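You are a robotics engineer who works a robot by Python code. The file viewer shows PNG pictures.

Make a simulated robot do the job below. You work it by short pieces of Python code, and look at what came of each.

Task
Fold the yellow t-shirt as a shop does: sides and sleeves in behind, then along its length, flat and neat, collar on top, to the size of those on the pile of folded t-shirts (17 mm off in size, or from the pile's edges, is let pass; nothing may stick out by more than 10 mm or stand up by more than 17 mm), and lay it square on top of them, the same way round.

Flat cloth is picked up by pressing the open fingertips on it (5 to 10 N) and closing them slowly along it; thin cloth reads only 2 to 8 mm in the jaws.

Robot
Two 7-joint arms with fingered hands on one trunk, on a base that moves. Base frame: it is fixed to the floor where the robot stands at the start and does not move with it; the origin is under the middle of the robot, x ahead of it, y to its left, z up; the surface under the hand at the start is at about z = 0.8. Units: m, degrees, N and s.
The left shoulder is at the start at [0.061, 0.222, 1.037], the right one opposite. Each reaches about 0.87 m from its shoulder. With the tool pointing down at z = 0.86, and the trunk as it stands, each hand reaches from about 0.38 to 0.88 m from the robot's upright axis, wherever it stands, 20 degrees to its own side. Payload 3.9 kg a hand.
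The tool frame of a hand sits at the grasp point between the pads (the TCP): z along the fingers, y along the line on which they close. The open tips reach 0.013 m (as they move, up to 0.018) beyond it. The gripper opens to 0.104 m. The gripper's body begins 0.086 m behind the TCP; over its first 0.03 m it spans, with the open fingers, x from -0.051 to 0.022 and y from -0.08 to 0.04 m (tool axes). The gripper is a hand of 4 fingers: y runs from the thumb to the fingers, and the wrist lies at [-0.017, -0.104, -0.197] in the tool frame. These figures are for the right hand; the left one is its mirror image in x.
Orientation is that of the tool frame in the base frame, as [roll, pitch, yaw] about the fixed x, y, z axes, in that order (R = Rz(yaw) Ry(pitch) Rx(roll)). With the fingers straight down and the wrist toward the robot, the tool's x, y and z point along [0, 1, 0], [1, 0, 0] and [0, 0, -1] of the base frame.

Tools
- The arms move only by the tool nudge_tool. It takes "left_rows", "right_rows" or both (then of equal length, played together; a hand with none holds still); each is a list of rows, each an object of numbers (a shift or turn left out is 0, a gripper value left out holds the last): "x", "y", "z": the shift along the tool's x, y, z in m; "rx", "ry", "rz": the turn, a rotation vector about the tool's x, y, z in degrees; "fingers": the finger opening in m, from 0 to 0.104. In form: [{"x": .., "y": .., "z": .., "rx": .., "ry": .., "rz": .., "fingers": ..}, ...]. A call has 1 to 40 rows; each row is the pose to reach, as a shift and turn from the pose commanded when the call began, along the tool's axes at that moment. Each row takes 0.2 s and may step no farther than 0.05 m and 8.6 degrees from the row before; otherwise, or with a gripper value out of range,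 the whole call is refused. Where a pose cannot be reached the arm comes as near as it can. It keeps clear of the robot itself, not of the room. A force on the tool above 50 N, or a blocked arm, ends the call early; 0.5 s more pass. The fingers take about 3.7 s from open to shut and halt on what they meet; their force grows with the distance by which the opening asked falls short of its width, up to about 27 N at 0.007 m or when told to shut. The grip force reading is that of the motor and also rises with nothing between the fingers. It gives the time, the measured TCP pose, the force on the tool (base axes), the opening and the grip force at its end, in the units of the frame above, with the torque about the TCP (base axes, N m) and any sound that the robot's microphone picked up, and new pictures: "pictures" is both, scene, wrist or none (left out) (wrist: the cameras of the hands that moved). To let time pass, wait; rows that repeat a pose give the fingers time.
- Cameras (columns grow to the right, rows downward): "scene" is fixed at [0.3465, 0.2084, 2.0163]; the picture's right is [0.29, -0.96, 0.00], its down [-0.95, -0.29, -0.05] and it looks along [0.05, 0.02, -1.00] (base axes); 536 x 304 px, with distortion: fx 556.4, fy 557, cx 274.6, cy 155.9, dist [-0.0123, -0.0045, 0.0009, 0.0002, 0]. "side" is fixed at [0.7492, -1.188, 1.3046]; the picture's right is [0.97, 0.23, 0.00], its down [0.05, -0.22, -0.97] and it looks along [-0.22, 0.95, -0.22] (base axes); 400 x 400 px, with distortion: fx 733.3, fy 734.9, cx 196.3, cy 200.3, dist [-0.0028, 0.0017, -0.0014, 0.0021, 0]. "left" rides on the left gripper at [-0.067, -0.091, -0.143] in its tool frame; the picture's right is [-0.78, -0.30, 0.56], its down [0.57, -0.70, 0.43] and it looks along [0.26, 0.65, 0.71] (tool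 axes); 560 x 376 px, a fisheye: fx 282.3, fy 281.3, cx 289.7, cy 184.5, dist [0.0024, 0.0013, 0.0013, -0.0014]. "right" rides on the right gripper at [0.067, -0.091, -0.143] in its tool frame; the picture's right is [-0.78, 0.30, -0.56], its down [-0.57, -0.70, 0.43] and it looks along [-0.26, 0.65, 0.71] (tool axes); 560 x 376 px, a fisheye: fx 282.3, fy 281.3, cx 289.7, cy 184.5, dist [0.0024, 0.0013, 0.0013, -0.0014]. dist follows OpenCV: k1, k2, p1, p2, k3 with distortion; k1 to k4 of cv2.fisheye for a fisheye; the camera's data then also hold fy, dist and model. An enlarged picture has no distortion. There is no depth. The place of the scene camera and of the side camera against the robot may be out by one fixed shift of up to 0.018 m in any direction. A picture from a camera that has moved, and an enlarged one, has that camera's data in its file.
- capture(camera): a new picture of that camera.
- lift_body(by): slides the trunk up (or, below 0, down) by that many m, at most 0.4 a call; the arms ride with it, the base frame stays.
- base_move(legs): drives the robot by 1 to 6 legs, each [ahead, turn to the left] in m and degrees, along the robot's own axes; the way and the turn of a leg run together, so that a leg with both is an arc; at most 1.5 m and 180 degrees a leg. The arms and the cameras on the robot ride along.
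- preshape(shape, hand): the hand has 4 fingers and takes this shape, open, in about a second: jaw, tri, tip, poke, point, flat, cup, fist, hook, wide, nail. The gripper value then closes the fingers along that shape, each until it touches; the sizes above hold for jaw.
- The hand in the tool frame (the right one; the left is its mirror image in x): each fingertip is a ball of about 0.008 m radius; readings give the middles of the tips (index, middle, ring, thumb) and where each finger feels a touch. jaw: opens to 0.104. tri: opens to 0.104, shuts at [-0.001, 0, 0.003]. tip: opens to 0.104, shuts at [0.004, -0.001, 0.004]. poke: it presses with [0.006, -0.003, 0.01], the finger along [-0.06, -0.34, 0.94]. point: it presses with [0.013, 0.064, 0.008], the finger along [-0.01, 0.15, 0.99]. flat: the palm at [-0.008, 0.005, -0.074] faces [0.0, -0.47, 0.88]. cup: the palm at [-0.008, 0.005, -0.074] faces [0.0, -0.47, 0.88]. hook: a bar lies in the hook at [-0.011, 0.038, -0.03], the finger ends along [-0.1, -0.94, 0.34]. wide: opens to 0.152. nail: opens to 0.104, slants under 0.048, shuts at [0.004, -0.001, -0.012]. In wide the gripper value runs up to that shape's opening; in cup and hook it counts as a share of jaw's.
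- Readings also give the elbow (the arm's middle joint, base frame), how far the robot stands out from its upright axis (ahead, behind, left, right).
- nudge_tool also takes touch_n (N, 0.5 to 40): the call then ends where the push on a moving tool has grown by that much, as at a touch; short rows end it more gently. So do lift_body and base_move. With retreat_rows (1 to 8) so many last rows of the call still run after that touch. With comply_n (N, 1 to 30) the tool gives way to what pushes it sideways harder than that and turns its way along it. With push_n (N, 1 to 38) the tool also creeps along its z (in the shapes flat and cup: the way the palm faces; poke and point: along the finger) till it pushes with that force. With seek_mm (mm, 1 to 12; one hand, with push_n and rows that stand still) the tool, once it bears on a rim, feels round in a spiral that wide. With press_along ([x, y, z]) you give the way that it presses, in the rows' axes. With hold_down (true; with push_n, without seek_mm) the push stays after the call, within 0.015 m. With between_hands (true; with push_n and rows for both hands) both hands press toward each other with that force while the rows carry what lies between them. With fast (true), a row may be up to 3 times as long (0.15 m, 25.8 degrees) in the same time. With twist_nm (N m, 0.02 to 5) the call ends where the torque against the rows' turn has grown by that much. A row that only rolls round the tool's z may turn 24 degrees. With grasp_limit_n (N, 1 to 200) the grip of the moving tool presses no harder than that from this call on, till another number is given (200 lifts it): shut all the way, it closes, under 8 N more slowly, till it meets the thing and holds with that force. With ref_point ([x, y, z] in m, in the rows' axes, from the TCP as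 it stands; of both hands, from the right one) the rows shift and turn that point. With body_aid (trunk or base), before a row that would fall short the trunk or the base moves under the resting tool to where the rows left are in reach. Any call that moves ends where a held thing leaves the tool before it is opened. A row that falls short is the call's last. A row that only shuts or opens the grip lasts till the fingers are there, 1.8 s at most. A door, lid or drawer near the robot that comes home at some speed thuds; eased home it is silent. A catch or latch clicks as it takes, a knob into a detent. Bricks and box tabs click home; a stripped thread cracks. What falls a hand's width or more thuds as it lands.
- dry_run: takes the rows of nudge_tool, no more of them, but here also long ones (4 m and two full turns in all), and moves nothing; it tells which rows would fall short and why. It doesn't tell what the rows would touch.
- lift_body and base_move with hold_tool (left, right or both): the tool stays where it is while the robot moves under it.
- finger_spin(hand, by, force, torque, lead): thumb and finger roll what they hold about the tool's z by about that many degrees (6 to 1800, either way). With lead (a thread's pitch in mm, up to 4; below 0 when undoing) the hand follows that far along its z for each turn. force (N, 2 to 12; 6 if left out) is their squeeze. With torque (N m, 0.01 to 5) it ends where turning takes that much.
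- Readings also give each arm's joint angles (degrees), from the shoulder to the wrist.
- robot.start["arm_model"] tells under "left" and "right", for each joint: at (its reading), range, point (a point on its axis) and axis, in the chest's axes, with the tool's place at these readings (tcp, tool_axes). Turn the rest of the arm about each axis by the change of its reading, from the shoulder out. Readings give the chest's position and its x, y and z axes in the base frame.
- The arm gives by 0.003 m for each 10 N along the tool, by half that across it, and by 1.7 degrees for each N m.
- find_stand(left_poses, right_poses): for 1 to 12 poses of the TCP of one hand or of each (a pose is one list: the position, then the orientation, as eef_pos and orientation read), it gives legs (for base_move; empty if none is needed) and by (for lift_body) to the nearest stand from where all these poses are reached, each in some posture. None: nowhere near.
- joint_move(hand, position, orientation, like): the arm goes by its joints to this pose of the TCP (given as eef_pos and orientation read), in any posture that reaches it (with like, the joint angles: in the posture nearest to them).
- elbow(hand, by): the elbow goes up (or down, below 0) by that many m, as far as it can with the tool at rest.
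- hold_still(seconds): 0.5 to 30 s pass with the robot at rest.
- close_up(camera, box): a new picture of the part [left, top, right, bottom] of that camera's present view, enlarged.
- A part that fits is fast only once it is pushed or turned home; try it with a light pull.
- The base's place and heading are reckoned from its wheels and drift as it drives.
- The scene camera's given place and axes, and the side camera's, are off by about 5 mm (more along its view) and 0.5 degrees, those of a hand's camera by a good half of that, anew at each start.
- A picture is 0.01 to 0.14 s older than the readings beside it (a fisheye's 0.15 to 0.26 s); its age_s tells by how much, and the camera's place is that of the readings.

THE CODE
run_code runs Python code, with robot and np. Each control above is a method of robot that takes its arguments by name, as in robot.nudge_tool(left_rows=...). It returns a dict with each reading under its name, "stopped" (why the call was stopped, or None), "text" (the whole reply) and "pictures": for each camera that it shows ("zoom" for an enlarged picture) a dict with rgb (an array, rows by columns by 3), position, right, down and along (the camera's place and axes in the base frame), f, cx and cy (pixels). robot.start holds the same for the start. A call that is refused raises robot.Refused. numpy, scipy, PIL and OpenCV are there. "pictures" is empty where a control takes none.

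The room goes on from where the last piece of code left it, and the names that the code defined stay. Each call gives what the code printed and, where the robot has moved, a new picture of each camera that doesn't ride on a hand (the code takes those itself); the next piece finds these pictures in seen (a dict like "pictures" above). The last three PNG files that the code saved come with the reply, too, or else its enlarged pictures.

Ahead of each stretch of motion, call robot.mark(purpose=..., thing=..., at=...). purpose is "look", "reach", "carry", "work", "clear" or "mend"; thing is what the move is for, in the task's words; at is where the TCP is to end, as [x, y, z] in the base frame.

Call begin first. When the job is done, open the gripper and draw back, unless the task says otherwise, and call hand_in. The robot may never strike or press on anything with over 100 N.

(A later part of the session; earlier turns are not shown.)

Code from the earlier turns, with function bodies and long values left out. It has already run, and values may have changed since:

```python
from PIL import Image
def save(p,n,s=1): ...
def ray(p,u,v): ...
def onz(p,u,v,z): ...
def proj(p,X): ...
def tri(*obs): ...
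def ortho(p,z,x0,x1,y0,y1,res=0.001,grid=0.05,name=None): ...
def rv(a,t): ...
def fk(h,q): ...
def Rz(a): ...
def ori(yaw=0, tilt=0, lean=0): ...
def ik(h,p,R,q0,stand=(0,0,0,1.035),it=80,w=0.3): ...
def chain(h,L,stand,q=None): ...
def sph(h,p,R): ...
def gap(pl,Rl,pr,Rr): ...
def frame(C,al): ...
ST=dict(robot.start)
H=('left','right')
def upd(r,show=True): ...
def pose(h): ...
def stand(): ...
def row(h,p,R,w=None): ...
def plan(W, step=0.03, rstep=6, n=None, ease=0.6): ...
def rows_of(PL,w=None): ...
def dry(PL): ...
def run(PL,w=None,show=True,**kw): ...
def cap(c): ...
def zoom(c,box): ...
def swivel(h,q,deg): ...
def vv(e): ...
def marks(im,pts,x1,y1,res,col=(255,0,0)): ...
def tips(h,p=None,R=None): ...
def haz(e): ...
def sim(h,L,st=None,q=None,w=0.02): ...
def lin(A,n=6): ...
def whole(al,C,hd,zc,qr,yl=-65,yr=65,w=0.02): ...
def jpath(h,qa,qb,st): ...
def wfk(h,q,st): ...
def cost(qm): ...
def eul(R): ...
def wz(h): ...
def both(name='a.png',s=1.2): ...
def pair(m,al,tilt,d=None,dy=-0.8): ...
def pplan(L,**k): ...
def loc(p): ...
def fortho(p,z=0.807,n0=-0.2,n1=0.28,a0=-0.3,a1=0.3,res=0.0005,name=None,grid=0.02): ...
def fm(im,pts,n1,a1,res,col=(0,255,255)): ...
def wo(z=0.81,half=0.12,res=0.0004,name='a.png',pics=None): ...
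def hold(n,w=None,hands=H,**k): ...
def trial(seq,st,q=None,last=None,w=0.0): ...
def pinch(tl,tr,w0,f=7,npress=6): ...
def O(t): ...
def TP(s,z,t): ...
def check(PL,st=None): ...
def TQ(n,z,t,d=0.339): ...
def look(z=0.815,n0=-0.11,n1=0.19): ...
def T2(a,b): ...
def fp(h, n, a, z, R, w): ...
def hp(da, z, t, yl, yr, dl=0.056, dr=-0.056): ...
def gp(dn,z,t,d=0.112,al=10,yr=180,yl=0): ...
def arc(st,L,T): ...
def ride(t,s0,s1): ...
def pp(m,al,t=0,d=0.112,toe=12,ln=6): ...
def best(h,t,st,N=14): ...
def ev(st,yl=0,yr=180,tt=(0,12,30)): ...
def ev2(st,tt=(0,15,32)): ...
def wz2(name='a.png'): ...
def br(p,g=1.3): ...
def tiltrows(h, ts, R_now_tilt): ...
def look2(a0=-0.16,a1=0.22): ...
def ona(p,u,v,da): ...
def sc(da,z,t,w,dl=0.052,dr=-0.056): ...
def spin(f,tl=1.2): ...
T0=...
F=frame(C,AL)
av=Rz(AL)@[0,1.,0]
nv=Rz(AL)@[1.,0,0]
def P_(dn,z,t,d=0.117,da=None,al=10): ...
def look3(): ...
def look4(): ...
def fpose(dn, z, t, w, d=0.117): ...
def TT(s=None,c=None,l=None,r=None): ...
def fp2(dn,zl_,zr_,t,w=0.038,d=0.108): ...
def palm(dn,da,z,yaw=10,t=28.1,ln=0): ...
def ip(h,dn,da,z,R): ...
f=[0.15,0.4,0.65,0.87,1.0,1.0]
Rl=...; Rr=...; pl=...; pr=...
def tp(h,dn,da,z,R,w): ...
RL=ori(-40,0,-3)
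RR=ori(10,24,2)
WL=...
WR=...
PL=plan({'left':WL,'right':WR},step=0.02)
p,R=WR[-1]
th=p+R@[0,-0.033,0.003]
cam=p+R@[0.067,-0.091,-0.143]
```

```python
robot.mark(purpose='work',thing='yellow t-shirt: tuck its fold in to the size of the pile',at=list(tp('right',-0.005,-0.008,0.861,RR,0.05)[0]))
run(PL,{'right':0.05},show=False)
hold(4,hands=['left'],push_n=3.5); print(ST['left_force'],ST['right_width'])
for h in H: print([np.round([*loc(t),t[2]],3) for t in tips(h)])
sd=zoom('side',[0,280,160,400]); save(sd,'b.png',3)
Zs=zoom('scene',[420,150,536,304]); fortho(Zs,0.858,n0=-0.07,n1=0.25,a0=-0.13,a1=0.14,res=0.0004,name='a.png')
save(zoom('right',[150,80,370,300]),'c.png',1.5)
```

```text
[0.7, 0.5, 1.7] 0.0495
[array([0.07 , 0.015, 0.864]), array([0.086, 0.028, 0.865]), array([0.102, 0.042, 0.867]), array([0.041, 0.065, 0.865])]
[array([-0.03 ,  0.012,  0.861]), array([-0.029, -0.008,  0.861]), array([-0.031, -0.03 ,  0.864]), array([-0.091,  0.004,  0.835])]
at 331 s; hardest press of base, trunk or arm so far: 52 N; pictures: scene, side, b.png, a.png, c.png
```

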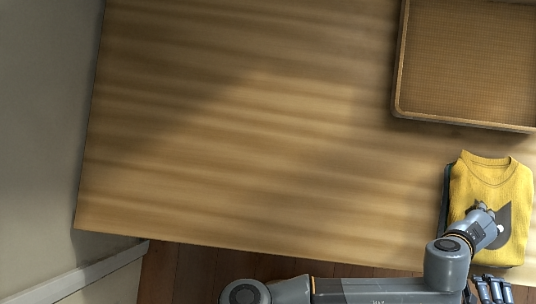

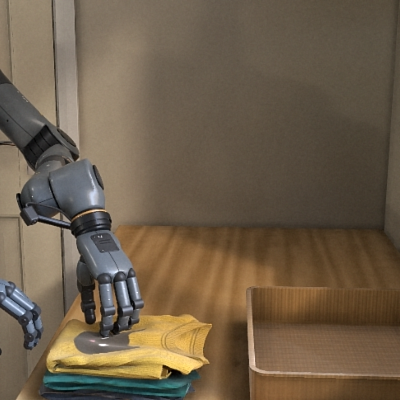

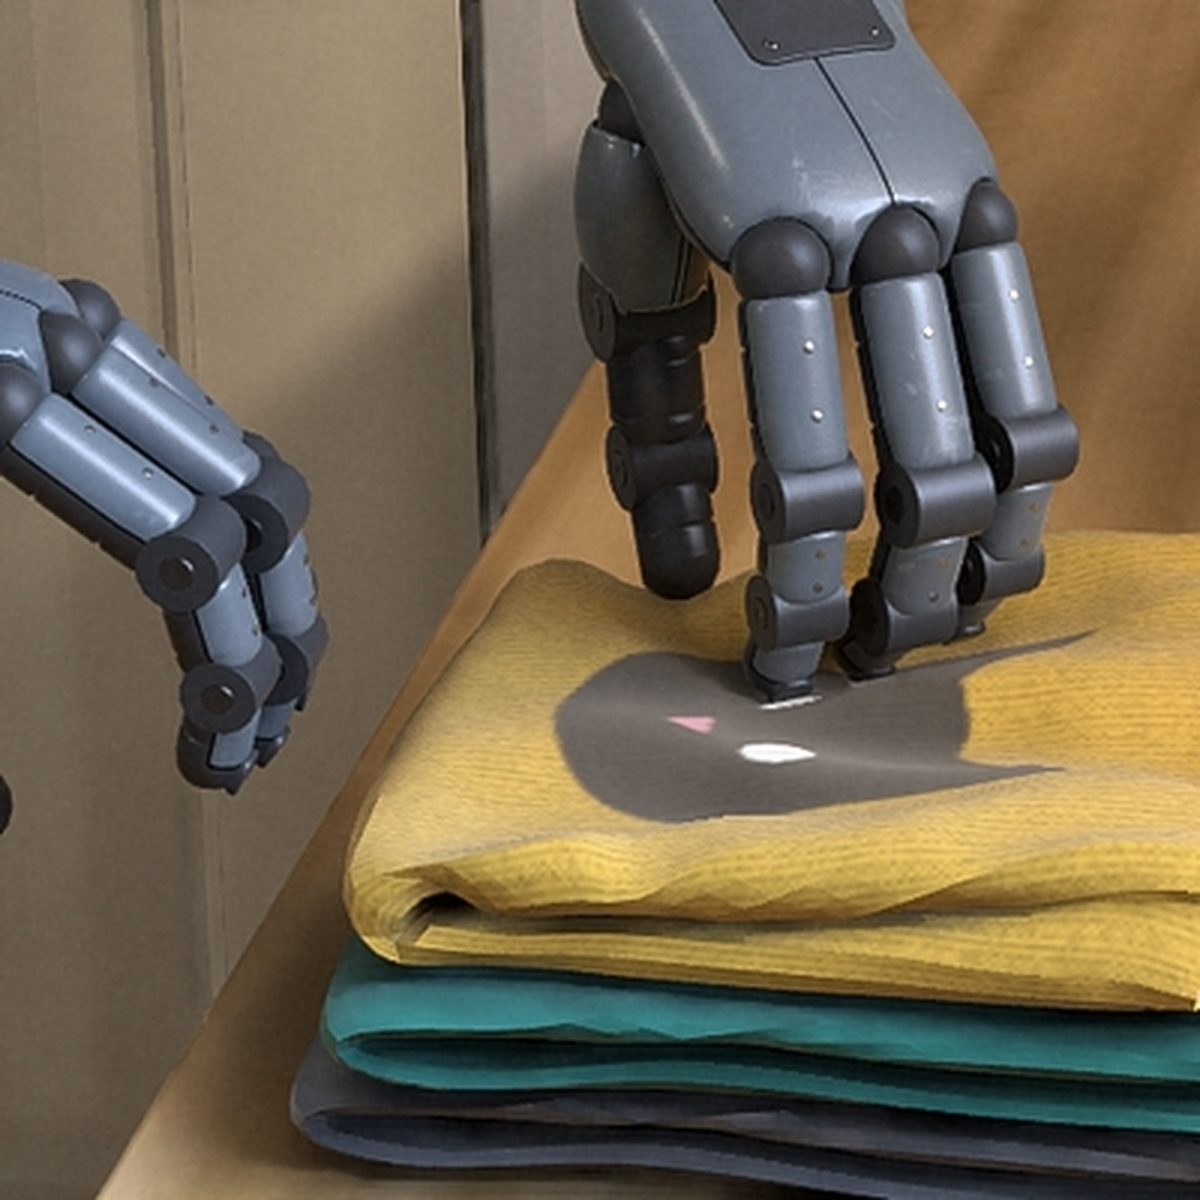

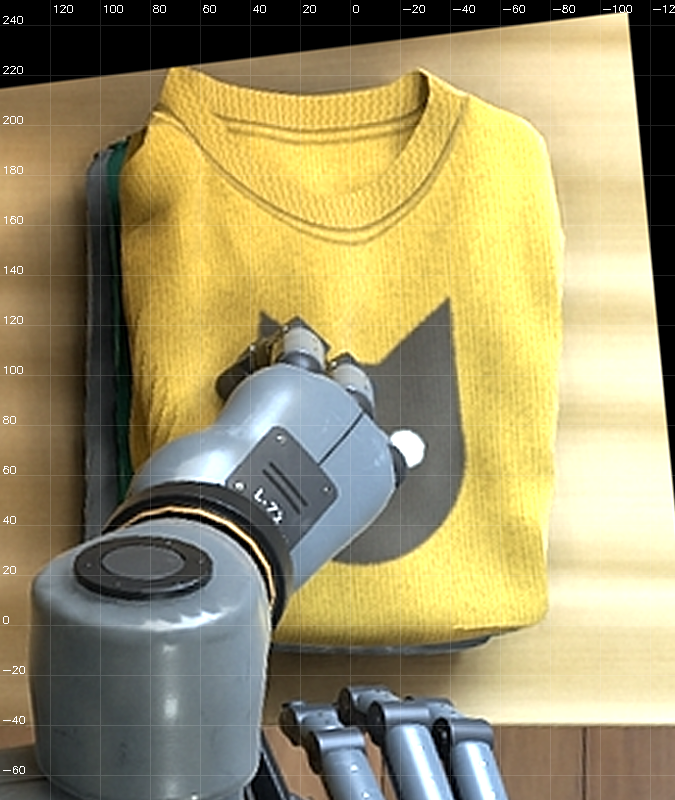

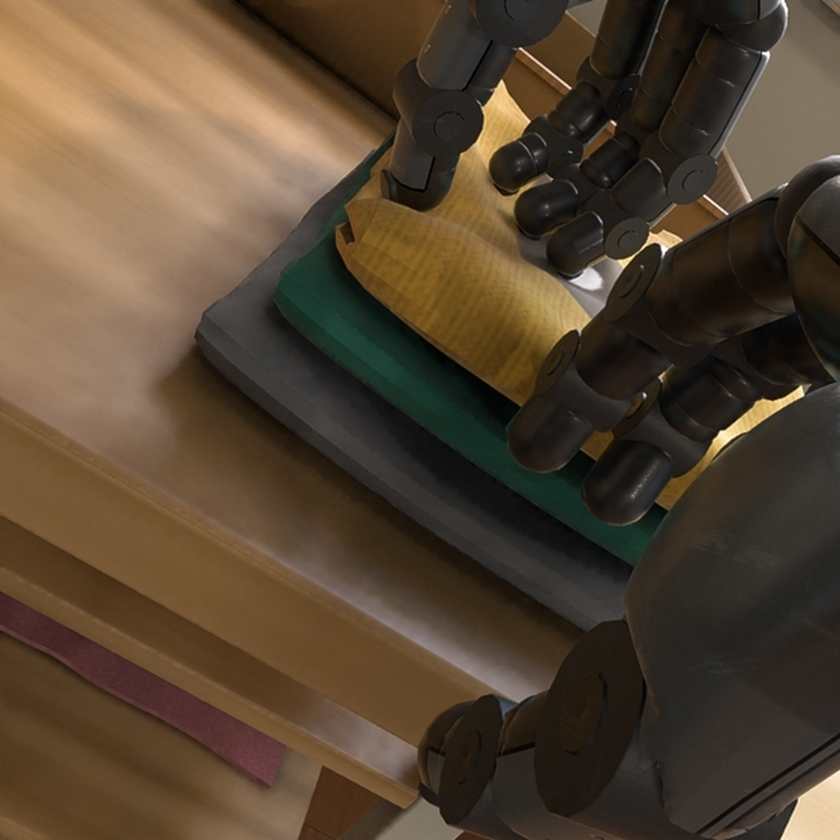

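```python
pr,Rr=pose('right')
f=[0.12,0.35,0.6,0.8,0.94,1.0,1.0]
PL={'right':[(pr+0.027*s*nv+[0,0,-0.003*min(1,2*s)],Rr) for s in f]}
if check(PL):
    run(PL,show=False); print([ST[h+'_force'] for h in H])
    Zs=zoom('scene',[420,135,536,290]); i1=fortho(Zs,0.858,n0=-0.05,n1=0.28,a0=-0.13,a1=0.14,res=0.0004)
    pl,Rl=pose('left'); pr,Rr=pose('right')
    PL=plan({'left':[(pl+[0,0,0.012],Rl),(pl+[0,0,0.05]+0.015*av,Rl),(F(0.05,0.15,0.955),ori(-20,0,-3)),(F(0.04,0.22,0.98),ori(-10,3,0))],
             'right':[(pr-0.02*nv,Rr),(pr-0.035*nv+[0,0,0.03],Rr),(F(-0.04,-0.08,0.93),ori(10,14,2)),(F(-0.04,-0.14,0.97),ori(10,8,2))]},step=0.022)
    if check(PL):
        robot.mark(purpose='clear',thing='yellow t-shirt on the pile',at=list(PL['right'][-1][0]))
        n=len(PL['left']); print(n); run(PL,{'left':[None]*5+[0.09]*(n-5),'right':[None]*5+[0.09]*(n-5)})
    Zs=zoom('scene',[420,135,536,290]); i2=fortho(Zs,0.858,n0=-0.05,n1=0.28,a0=-0.13,a1=0.14,res=0.0004)
    Image.fromarray(np.hstack([i1,i2])).save('a.png')
    sd=zoom('side',[30,285,230,400]); save(sd,'b.png',3.2); save(Zs,'c.png',2.5)
```

```text
right err 0.000 mg 27 zmin 1.01 haz 9.000 v -9.00 [ -9.  35. -32. 113.  -2. -29.  33.]
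gap 0.037 ok True
[[0.8, 0.5, 1.5], [0.2, 0.4, -0.4]]
left err 0.000 mg 18 zmin 1.05 haz 0.218 v 0.29 [ 26.  38. -47. 126.  10. -91.  63.]
right err 0.000 mg 19 zmin 1.01 haz 9.000 v -9.00 [  8.  70. -22. 120.  51. -46.  25.]
gap 0.048 ok True
13
t 339.3 stopped: None | base [-0.1925, -0.0195, -10.3] chest z 1.255 out [0.64, 0.24, 0.45, 0.57]
  l [0.3282, -0.0295, 0.9797] [177.3, 0.2, 79.8] F [0.8, 0.6, -0.4] w 0.0913 g 0.1 
     q [25.7, 37.7, -46.5, 126.4, 10.8, -90.8, 62.5] elb [0.0879, 0.307, 1.0501]
  r [0.3104, -0.3985, 0.9706] [171.7, -1.7, 99.8] F [0.4, 0.5, -0.5] w 0.0904 g 0.1 
     q [8.0, 70.6, -21.7, 120.3, 50.5, -45.4, 25.4] elb [-0.158, -0.5241, 1.154]
   left joints allow a turn about the tool's z of [250.0, -50.0]
   right joints allow a turn about the tool's z of [140.0, -200.0]
   hardest press of base, trunk or arm so far 52 N
   stops so far 1
at 339 s; hardest press of base, trunk or arm so far: 52 N; pictures: scene, side, a.png, b.png, c.png
```

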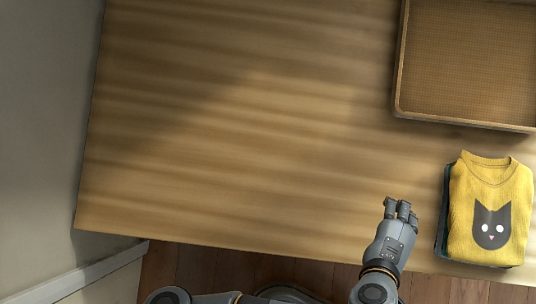

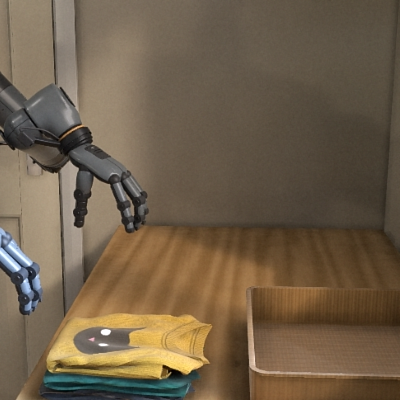

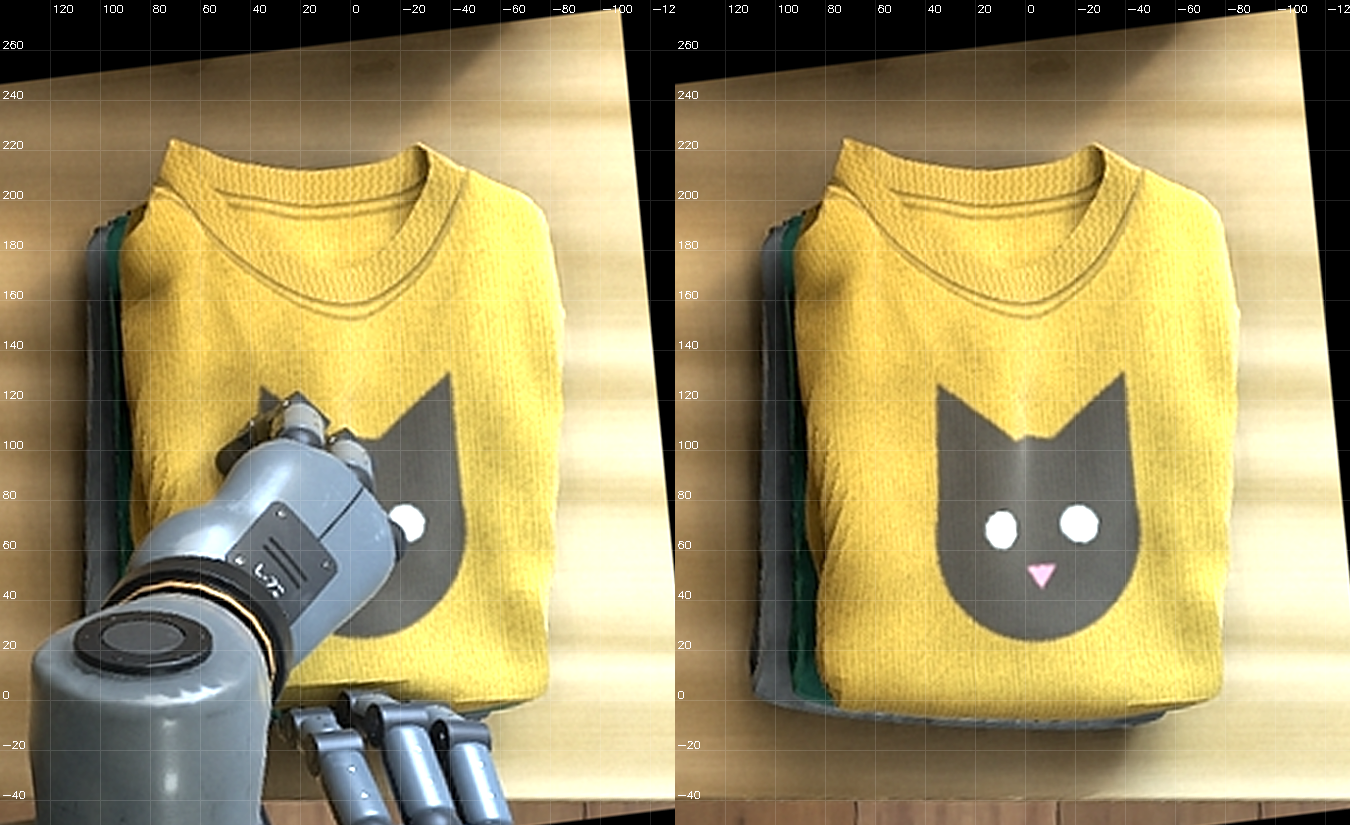

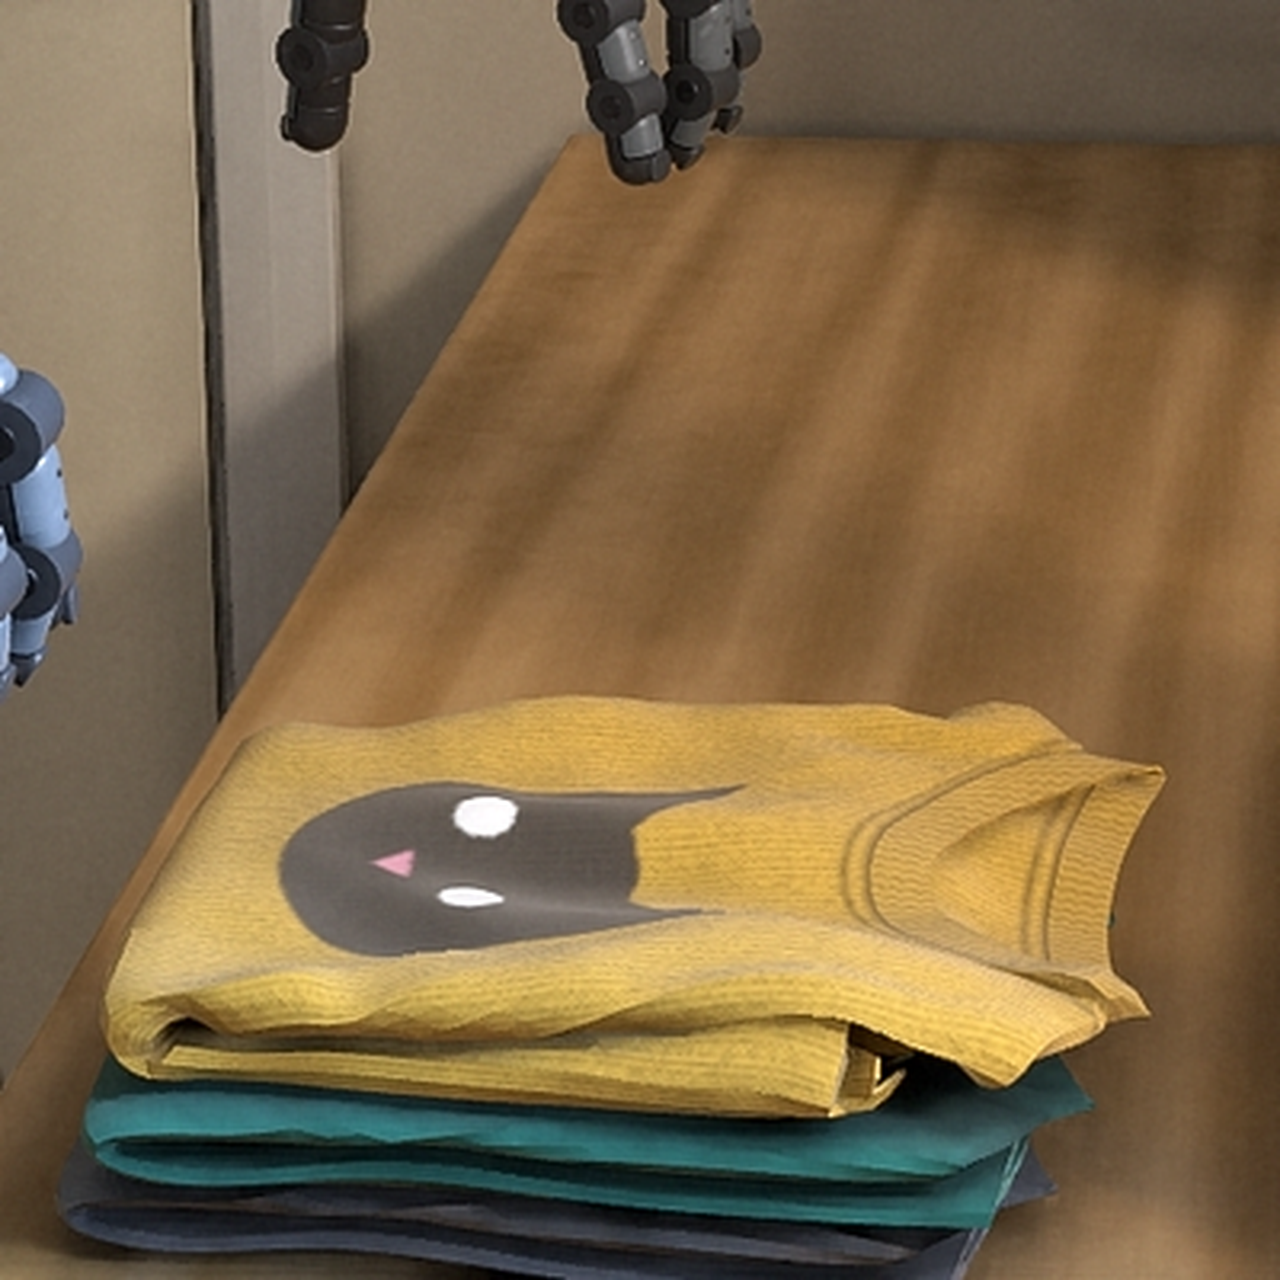

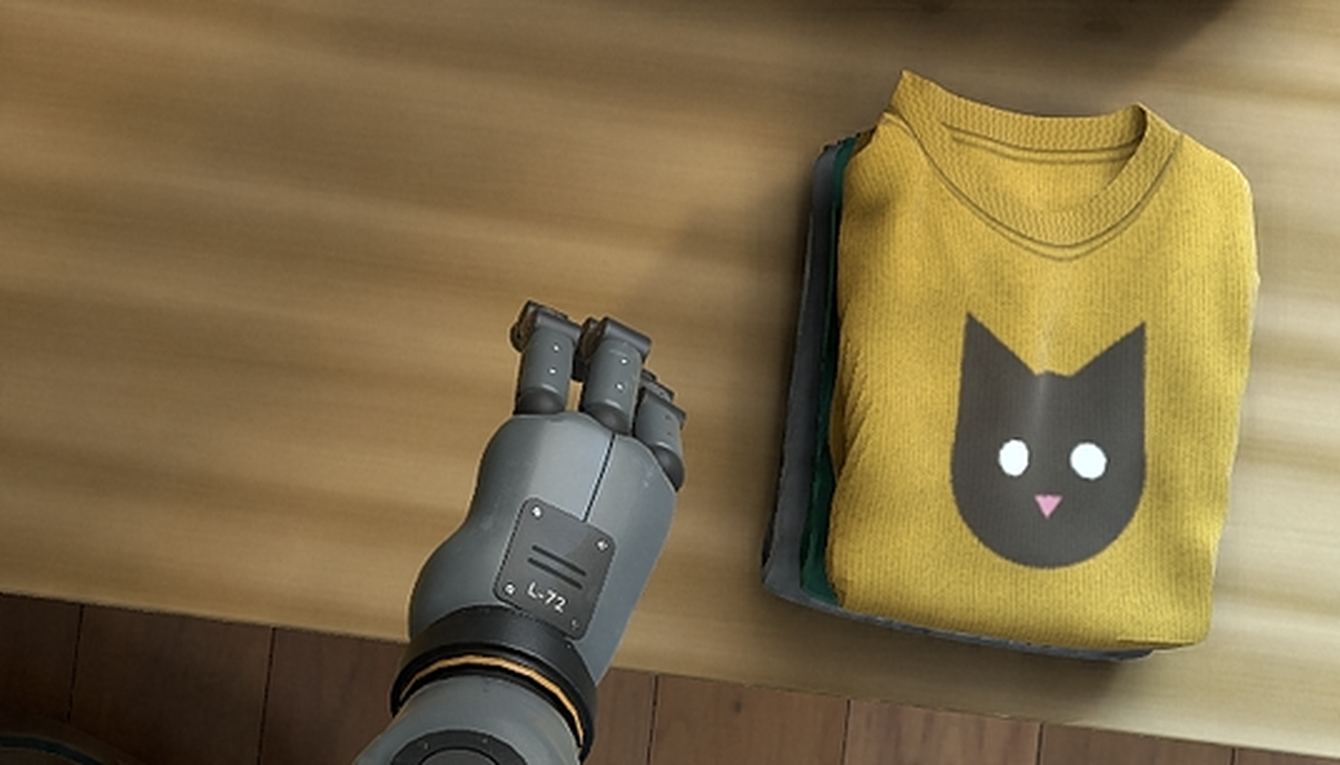

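```python
for nm,kw in [('eyeL',dict(s=(486,816),c=(1014,457))),('eyeR',dict(s=(470,896),c=(1088,461))),('nose',dict(s=(398,862),c=(1047,504))),('earL',dict(s=(745,787),c=(968,312))),('earR',dict(s=(725,912),c=(1145,321))),
  ('collar L',dict(s=(1166,768),c=(904,69))),('collar R',dict(s=(1151,1015),c=(1140,101))),('neck low',dict(s=(843,872),c=(1060,259))),('sh R',dict(s=(1005,1087),c=(1252,185))),('hem R',dict(s=(833,1115),c=(1260,285))),('fold R',dict(s=(104,1012),c=(1205,640)))]:
    print(nm,*TT(**kw))
k=1/3.2
for nm,u,v,da in [('left ridge',580,696,0.072),('left ridge2',870,704,0.075),('left shoulder',1000,701,0.08),('right ridge',780,915,-0.05),('teal collar L',1114,920,0.055),('teal collar R',1095,1105,-0.046)]:
    print(nm,ona(sd,u*k,v*k,da))
pl_=cap('left'); pr_=cap('right')
def box(p,X,m=15):
    uv=proj(p,np.array(X)); return [max(0,uv[:,0].min()-m),max(0,uv[:,1].min()-m),min(560,uv[:,0].max()+m),min(376,uv[:,1].max()+m)]
X=[F(n,a,z) for n in (-0.01,0.23) for a in (-0.1,0.1) for z in (0.81,0.88)]
zl=zoom('left',box(pl_,X)); zr=zoom('right',box(pr_,X))
save({'rgb':br(zl,1.2)},'a.png',2); save({'rgb':br(zr,1.1)},'b.png',2); save(cap('side'),'c.png',2)
```

```text
eyeL [0.067 0.014 0.873] [0.0014, 0.0014]
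eyeR [ 0.069 -0.018  0.867] [0.0014, 0.0014]
nose [ 0.049 -0.003  0.868] [0.0012, 0.0012]
earL [0.124 0.039 0.871] [0.0014, 0.0014]
earR [ 0.129 -0.034  0.872] [0.0018, 0.0018]
collar L [0.223 0.074 0.864] [0.0013, 0.0013]
collar R [ 0.223 -0.032  0.849] [0.0013, 0.0013]
neck low [0.151 0.001 0.866] [0.0013, 0.0013]
sh R [ 0.193 -0.081  0.854] [0.0008, 0.0008]
hem R [ 0.155 -0.089  0.851] [0.002, 0.002]
fold R [ 0.    -0.076  0.864] [0.002, 0.002]
left ridge [0.079 0.072 0.88 ]
left ridge2 [0.149 0.075 0.878]
left shoulder [0.181 0.08  0.877]
right ridge [ 0.141 -0.05   0.879]
teal collar L [0.21  0.055 0.832]
teal collar R [ 0.21  -0.046  0.834]
at 339 s; hardest press of base, trunk or arm so far: 52 N; pictures: a.png, b.png, c.png
```

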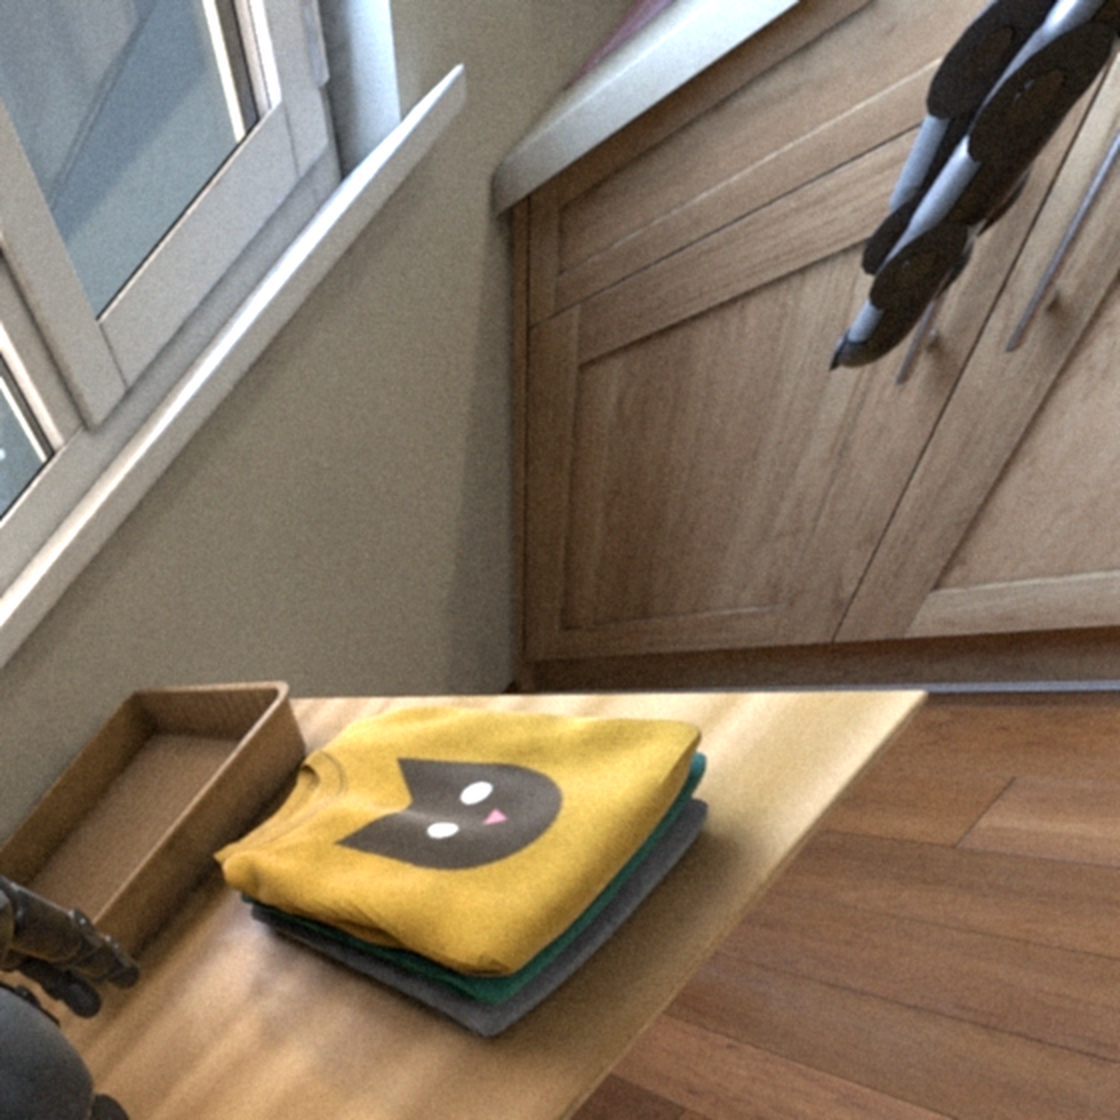

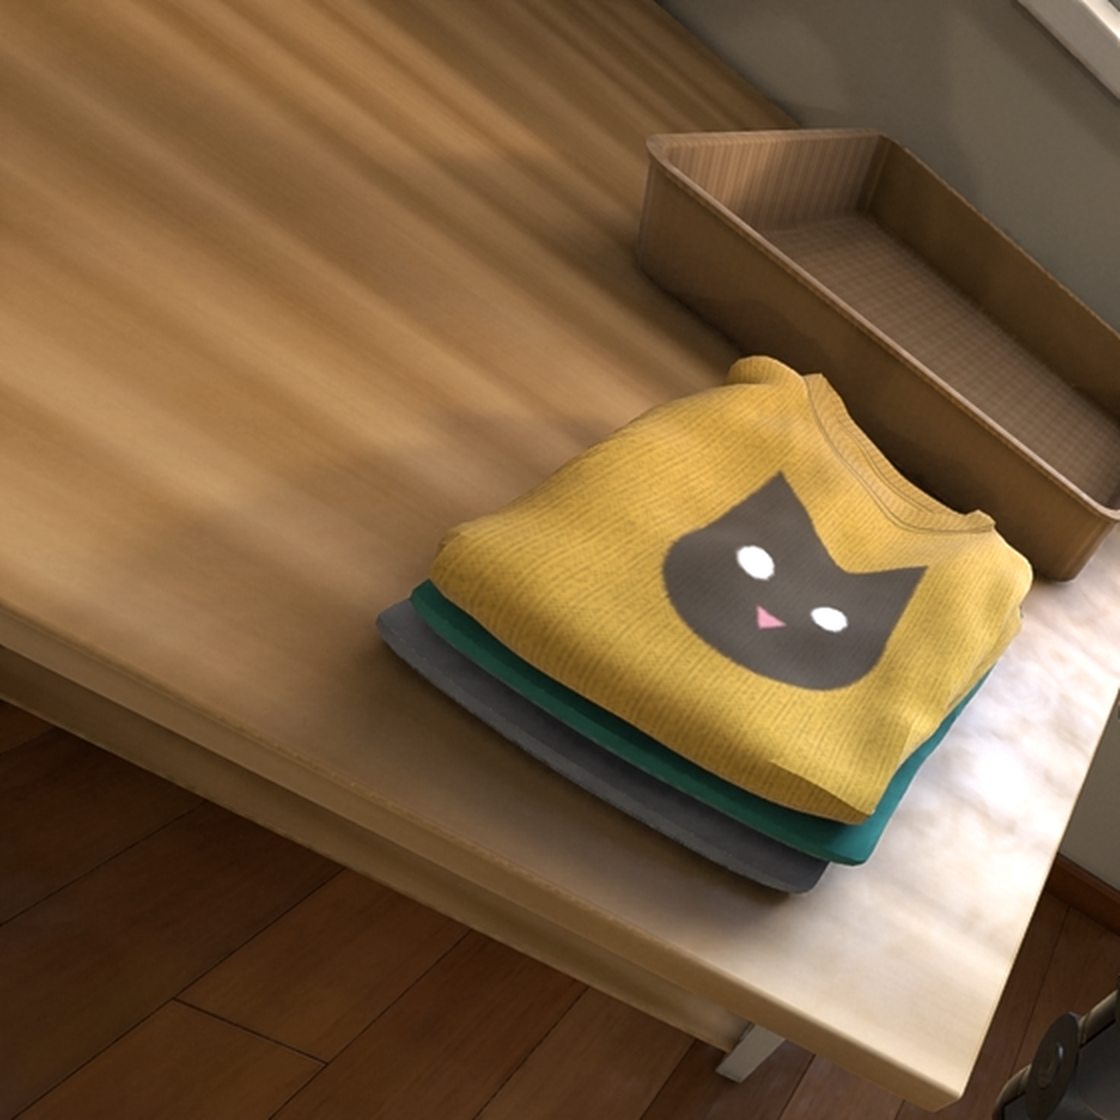

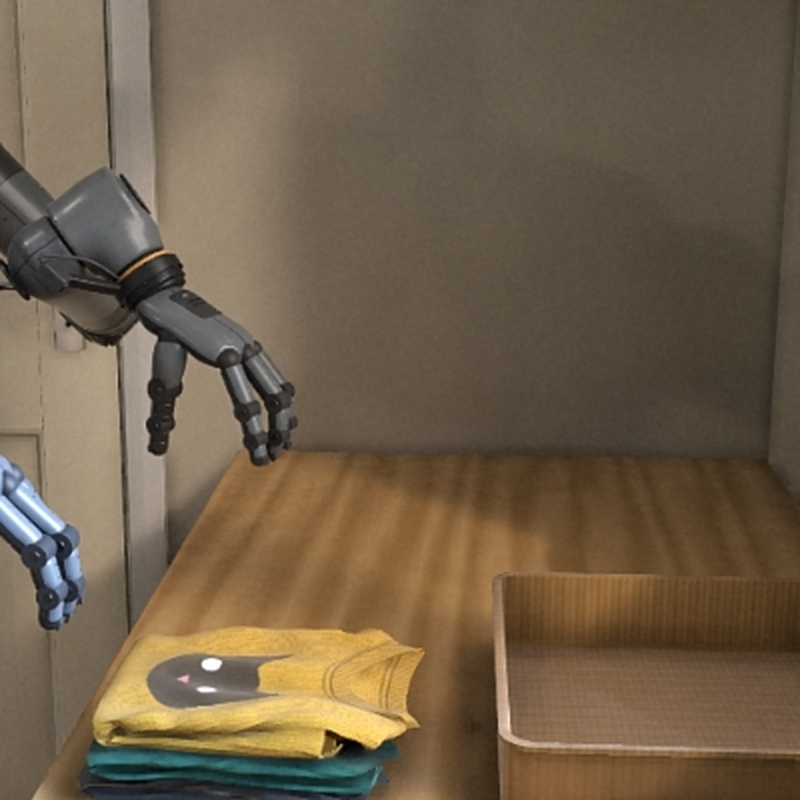

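```python
RL=ori(2,2,-3); pl,Rl=pose('left')
pc=F(0.082,-0.012,0)
PL=plan({'left':[(F(0.07,0.08,0.95),ori(-4,2,-2)),(pc+[0,0,0.905]+0.004*av,RL),(pc+[0,0,0.867],RL)]},step=0.025)
print(len(PL['left']))
if check(PL):
    robot.mark(purpose='work',thing='yellow t-shirt: centre it on the pile',at=list(pc+[0,0,0.862]-0.008*nv+0.004*av))
    run(PL,show=False)
    T0['left']=(np.array([0.7,0.6,-0.4]),np.array(ST['left_ft_torque']))
    hold(5,hands=['left'],push_n=4.5); print(ST['left_force'],[np.round([*loc(t),t[2]],3) for t in tips('left')])
    Zs=zoom('scene',[420,135,536,290]); i1=fortho(Zs,0.858,n0=-0.05,n1=0.28,a0=-0.13,a1=0.14,res=0.0004); s1=zoom('side',[30,285,230,400])['rgb']
    pl,Rl=pose('left')
    run({'left':[(pl+s*(-0.009*nv+0.0045*av),Rl) for s in (0.1,0.3,0.55,0.8,0.95,1.0)]},push_n=4.5,show=False); print(ST['left_force'],[np.round([*loc(t),t[2]],3) for t in tips('left')])
    Zs=zoom('scene',[420,135,536,290]); i2=fortho(Zs,0.858,n0=-0.05,n1=0.28,a0=-0.13,a1=0.14,res=0.0004); s2=zoom('side',[30,285,230,400])['rgb']
    Image.fromarray(np.hstack([i1,i2])).save('a.png'); save({'rgb':np.vstack([s1[190:],s2[190:]])},'b.png',3.2)
```

```text
14
left err 0.000 mg 20 zmin 1.05 haz 0.230 v 0.28 [ 51.  -2. -62.  58.   6. -73.  84.]
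gap 0.028 ok True
[0.2, 0.7, 2.4] [array([ 0.132, -0.031,  0.862]), array([ 0.137, -0.008,  0.86 ]), array([0.14 , 0.014, 0.863]), array([ 0.03 , -0.005,  0.859])]
[3.3, -0.6, 4.2] [array([ 0.127, -0.028,  0.861]), array([ 0.131, -0.006,  0.859]), array([0.133, 0.017, 0.862]), array([ 0.022, -0.002,  0.857])]
at 347 s; hardest press of base, trunk or arm so far: 52 N; pictures: scene, side, a.png, b.png
```

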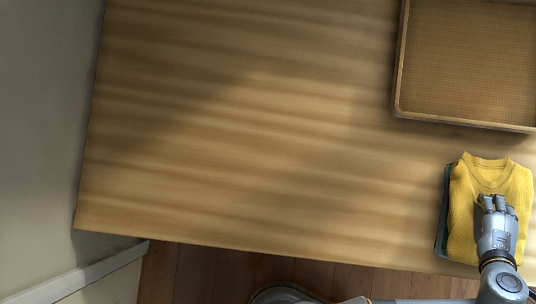

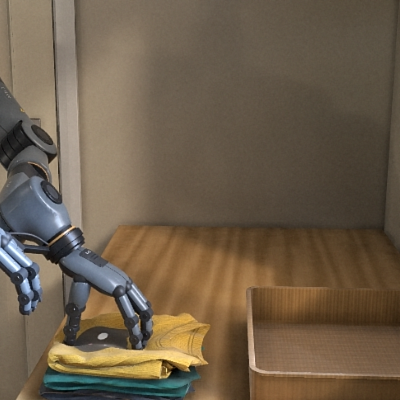

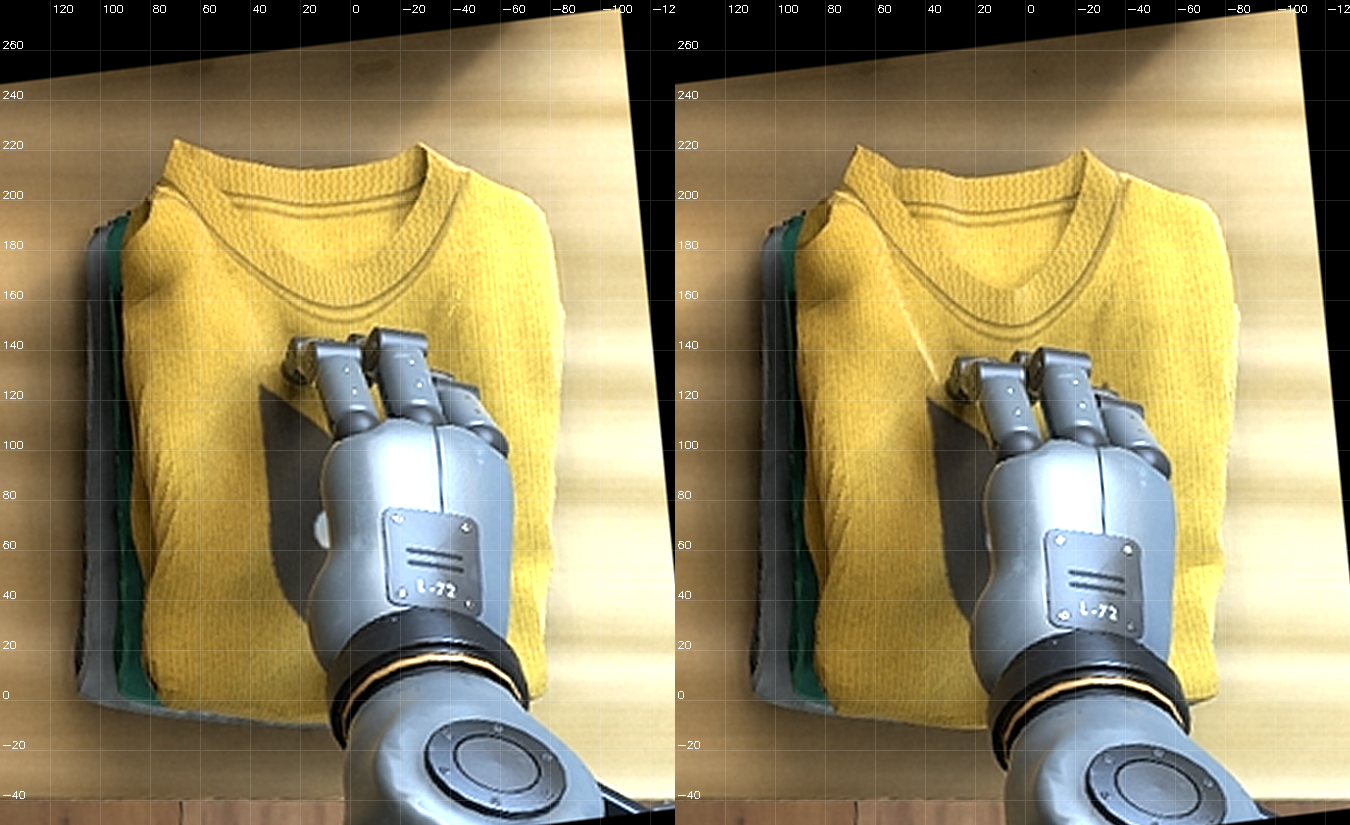

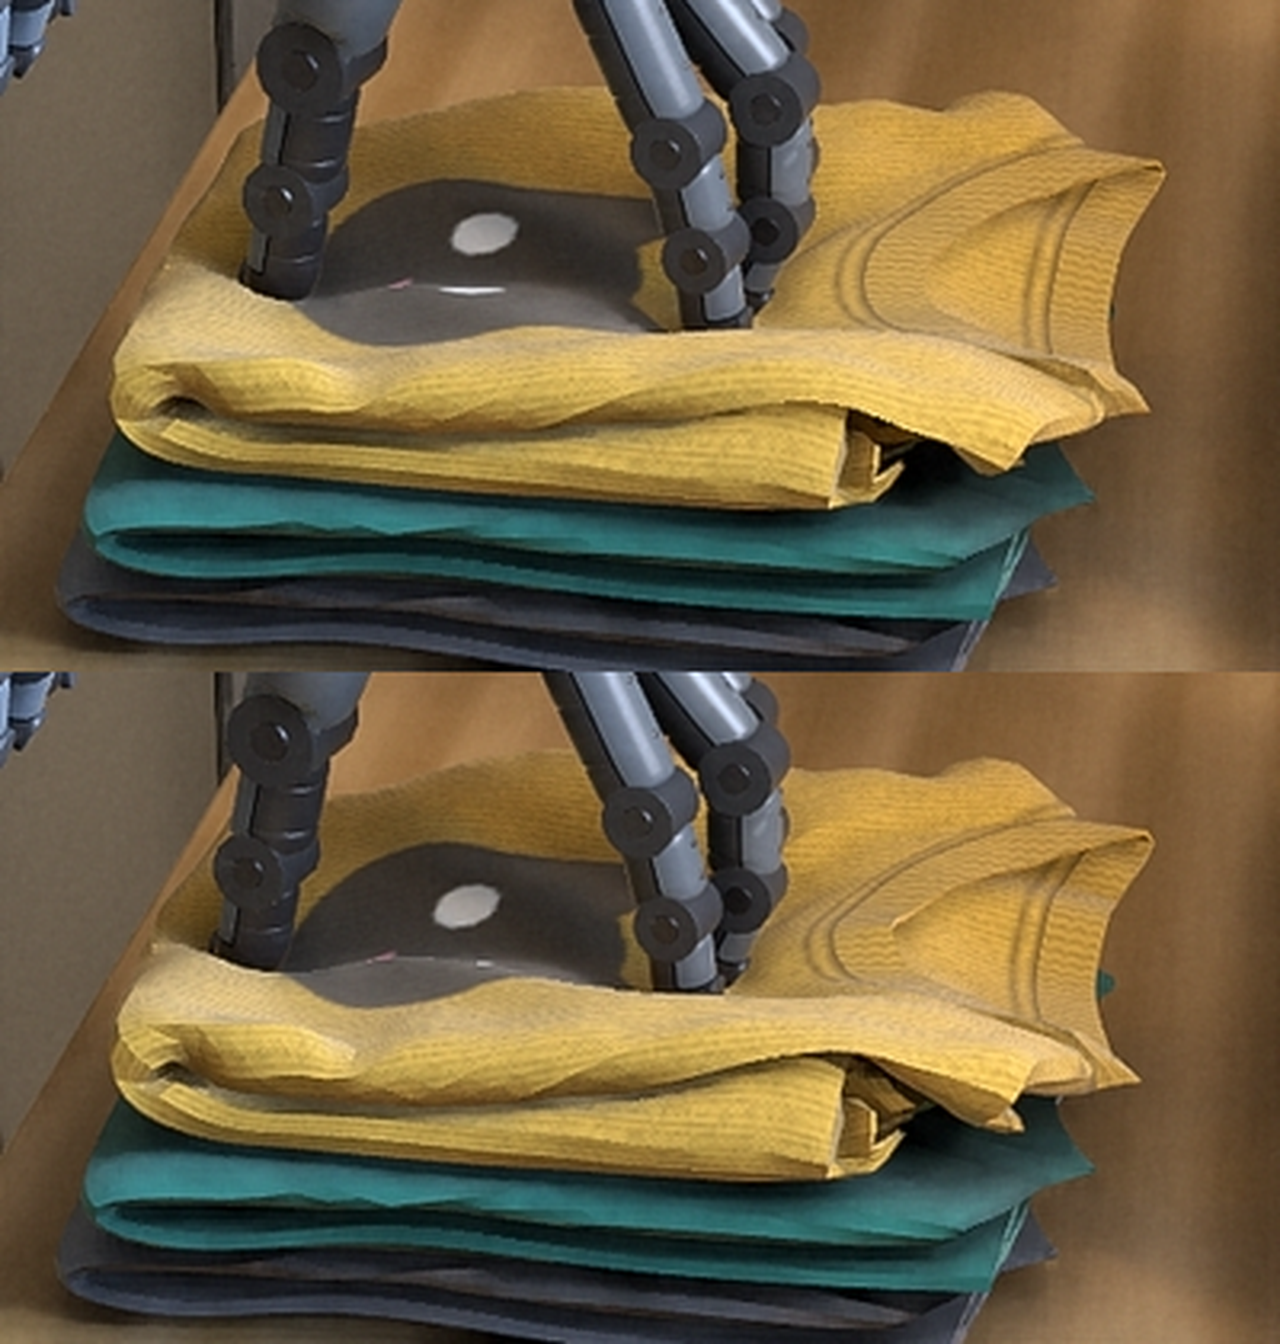

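```python
pl,Rl=pose('left')
run({'left':[(pl+s*(-0.004*nv),Rl) for s in (0.3,0.7,1.0,1.0)]},push_n=4.5,show=False)
pl,Rl=pose('left')
PL=plan({'left':[(pl+[0,0,0.02]-0.001*nv,Rl),(pl+[0,0,0.055]+0.02*av,Rl),(F(0.05,0.14,0.96),ori(-4,2,-2)),(F(0.04,0.22,0.98),ori(-10,3,0))]},step=0.025)
if check(PL):
    robot.mark(purpose='clear',thing='yellow t-shirt on the pile',at=list(PL['left'][-1][0]))
    run(PL,show=False)
Zs=zoom('scene',[420,135,536,290]); fortho(Zs,0.858,n0=-0.05,n1=0.28,a0=-0.13,a1=0.14,res=0.0004,name='a.png')
sd=zoom('side',[30,285,230,400]); save(sd,'b.png',3.2); save(Zs,'c.png',2.5)
```

```text
left err 0.000 mg 17 zmin 1.05 haz 0.216 v 0.29 [ 28.  40. -49. 127.  12. -90.  66.]
gap 0.032 ok True
at 351 s; hardest press of base, trunk or arm so far: 52 N; pictures: scene, side, a.png, b.png, c.png
```

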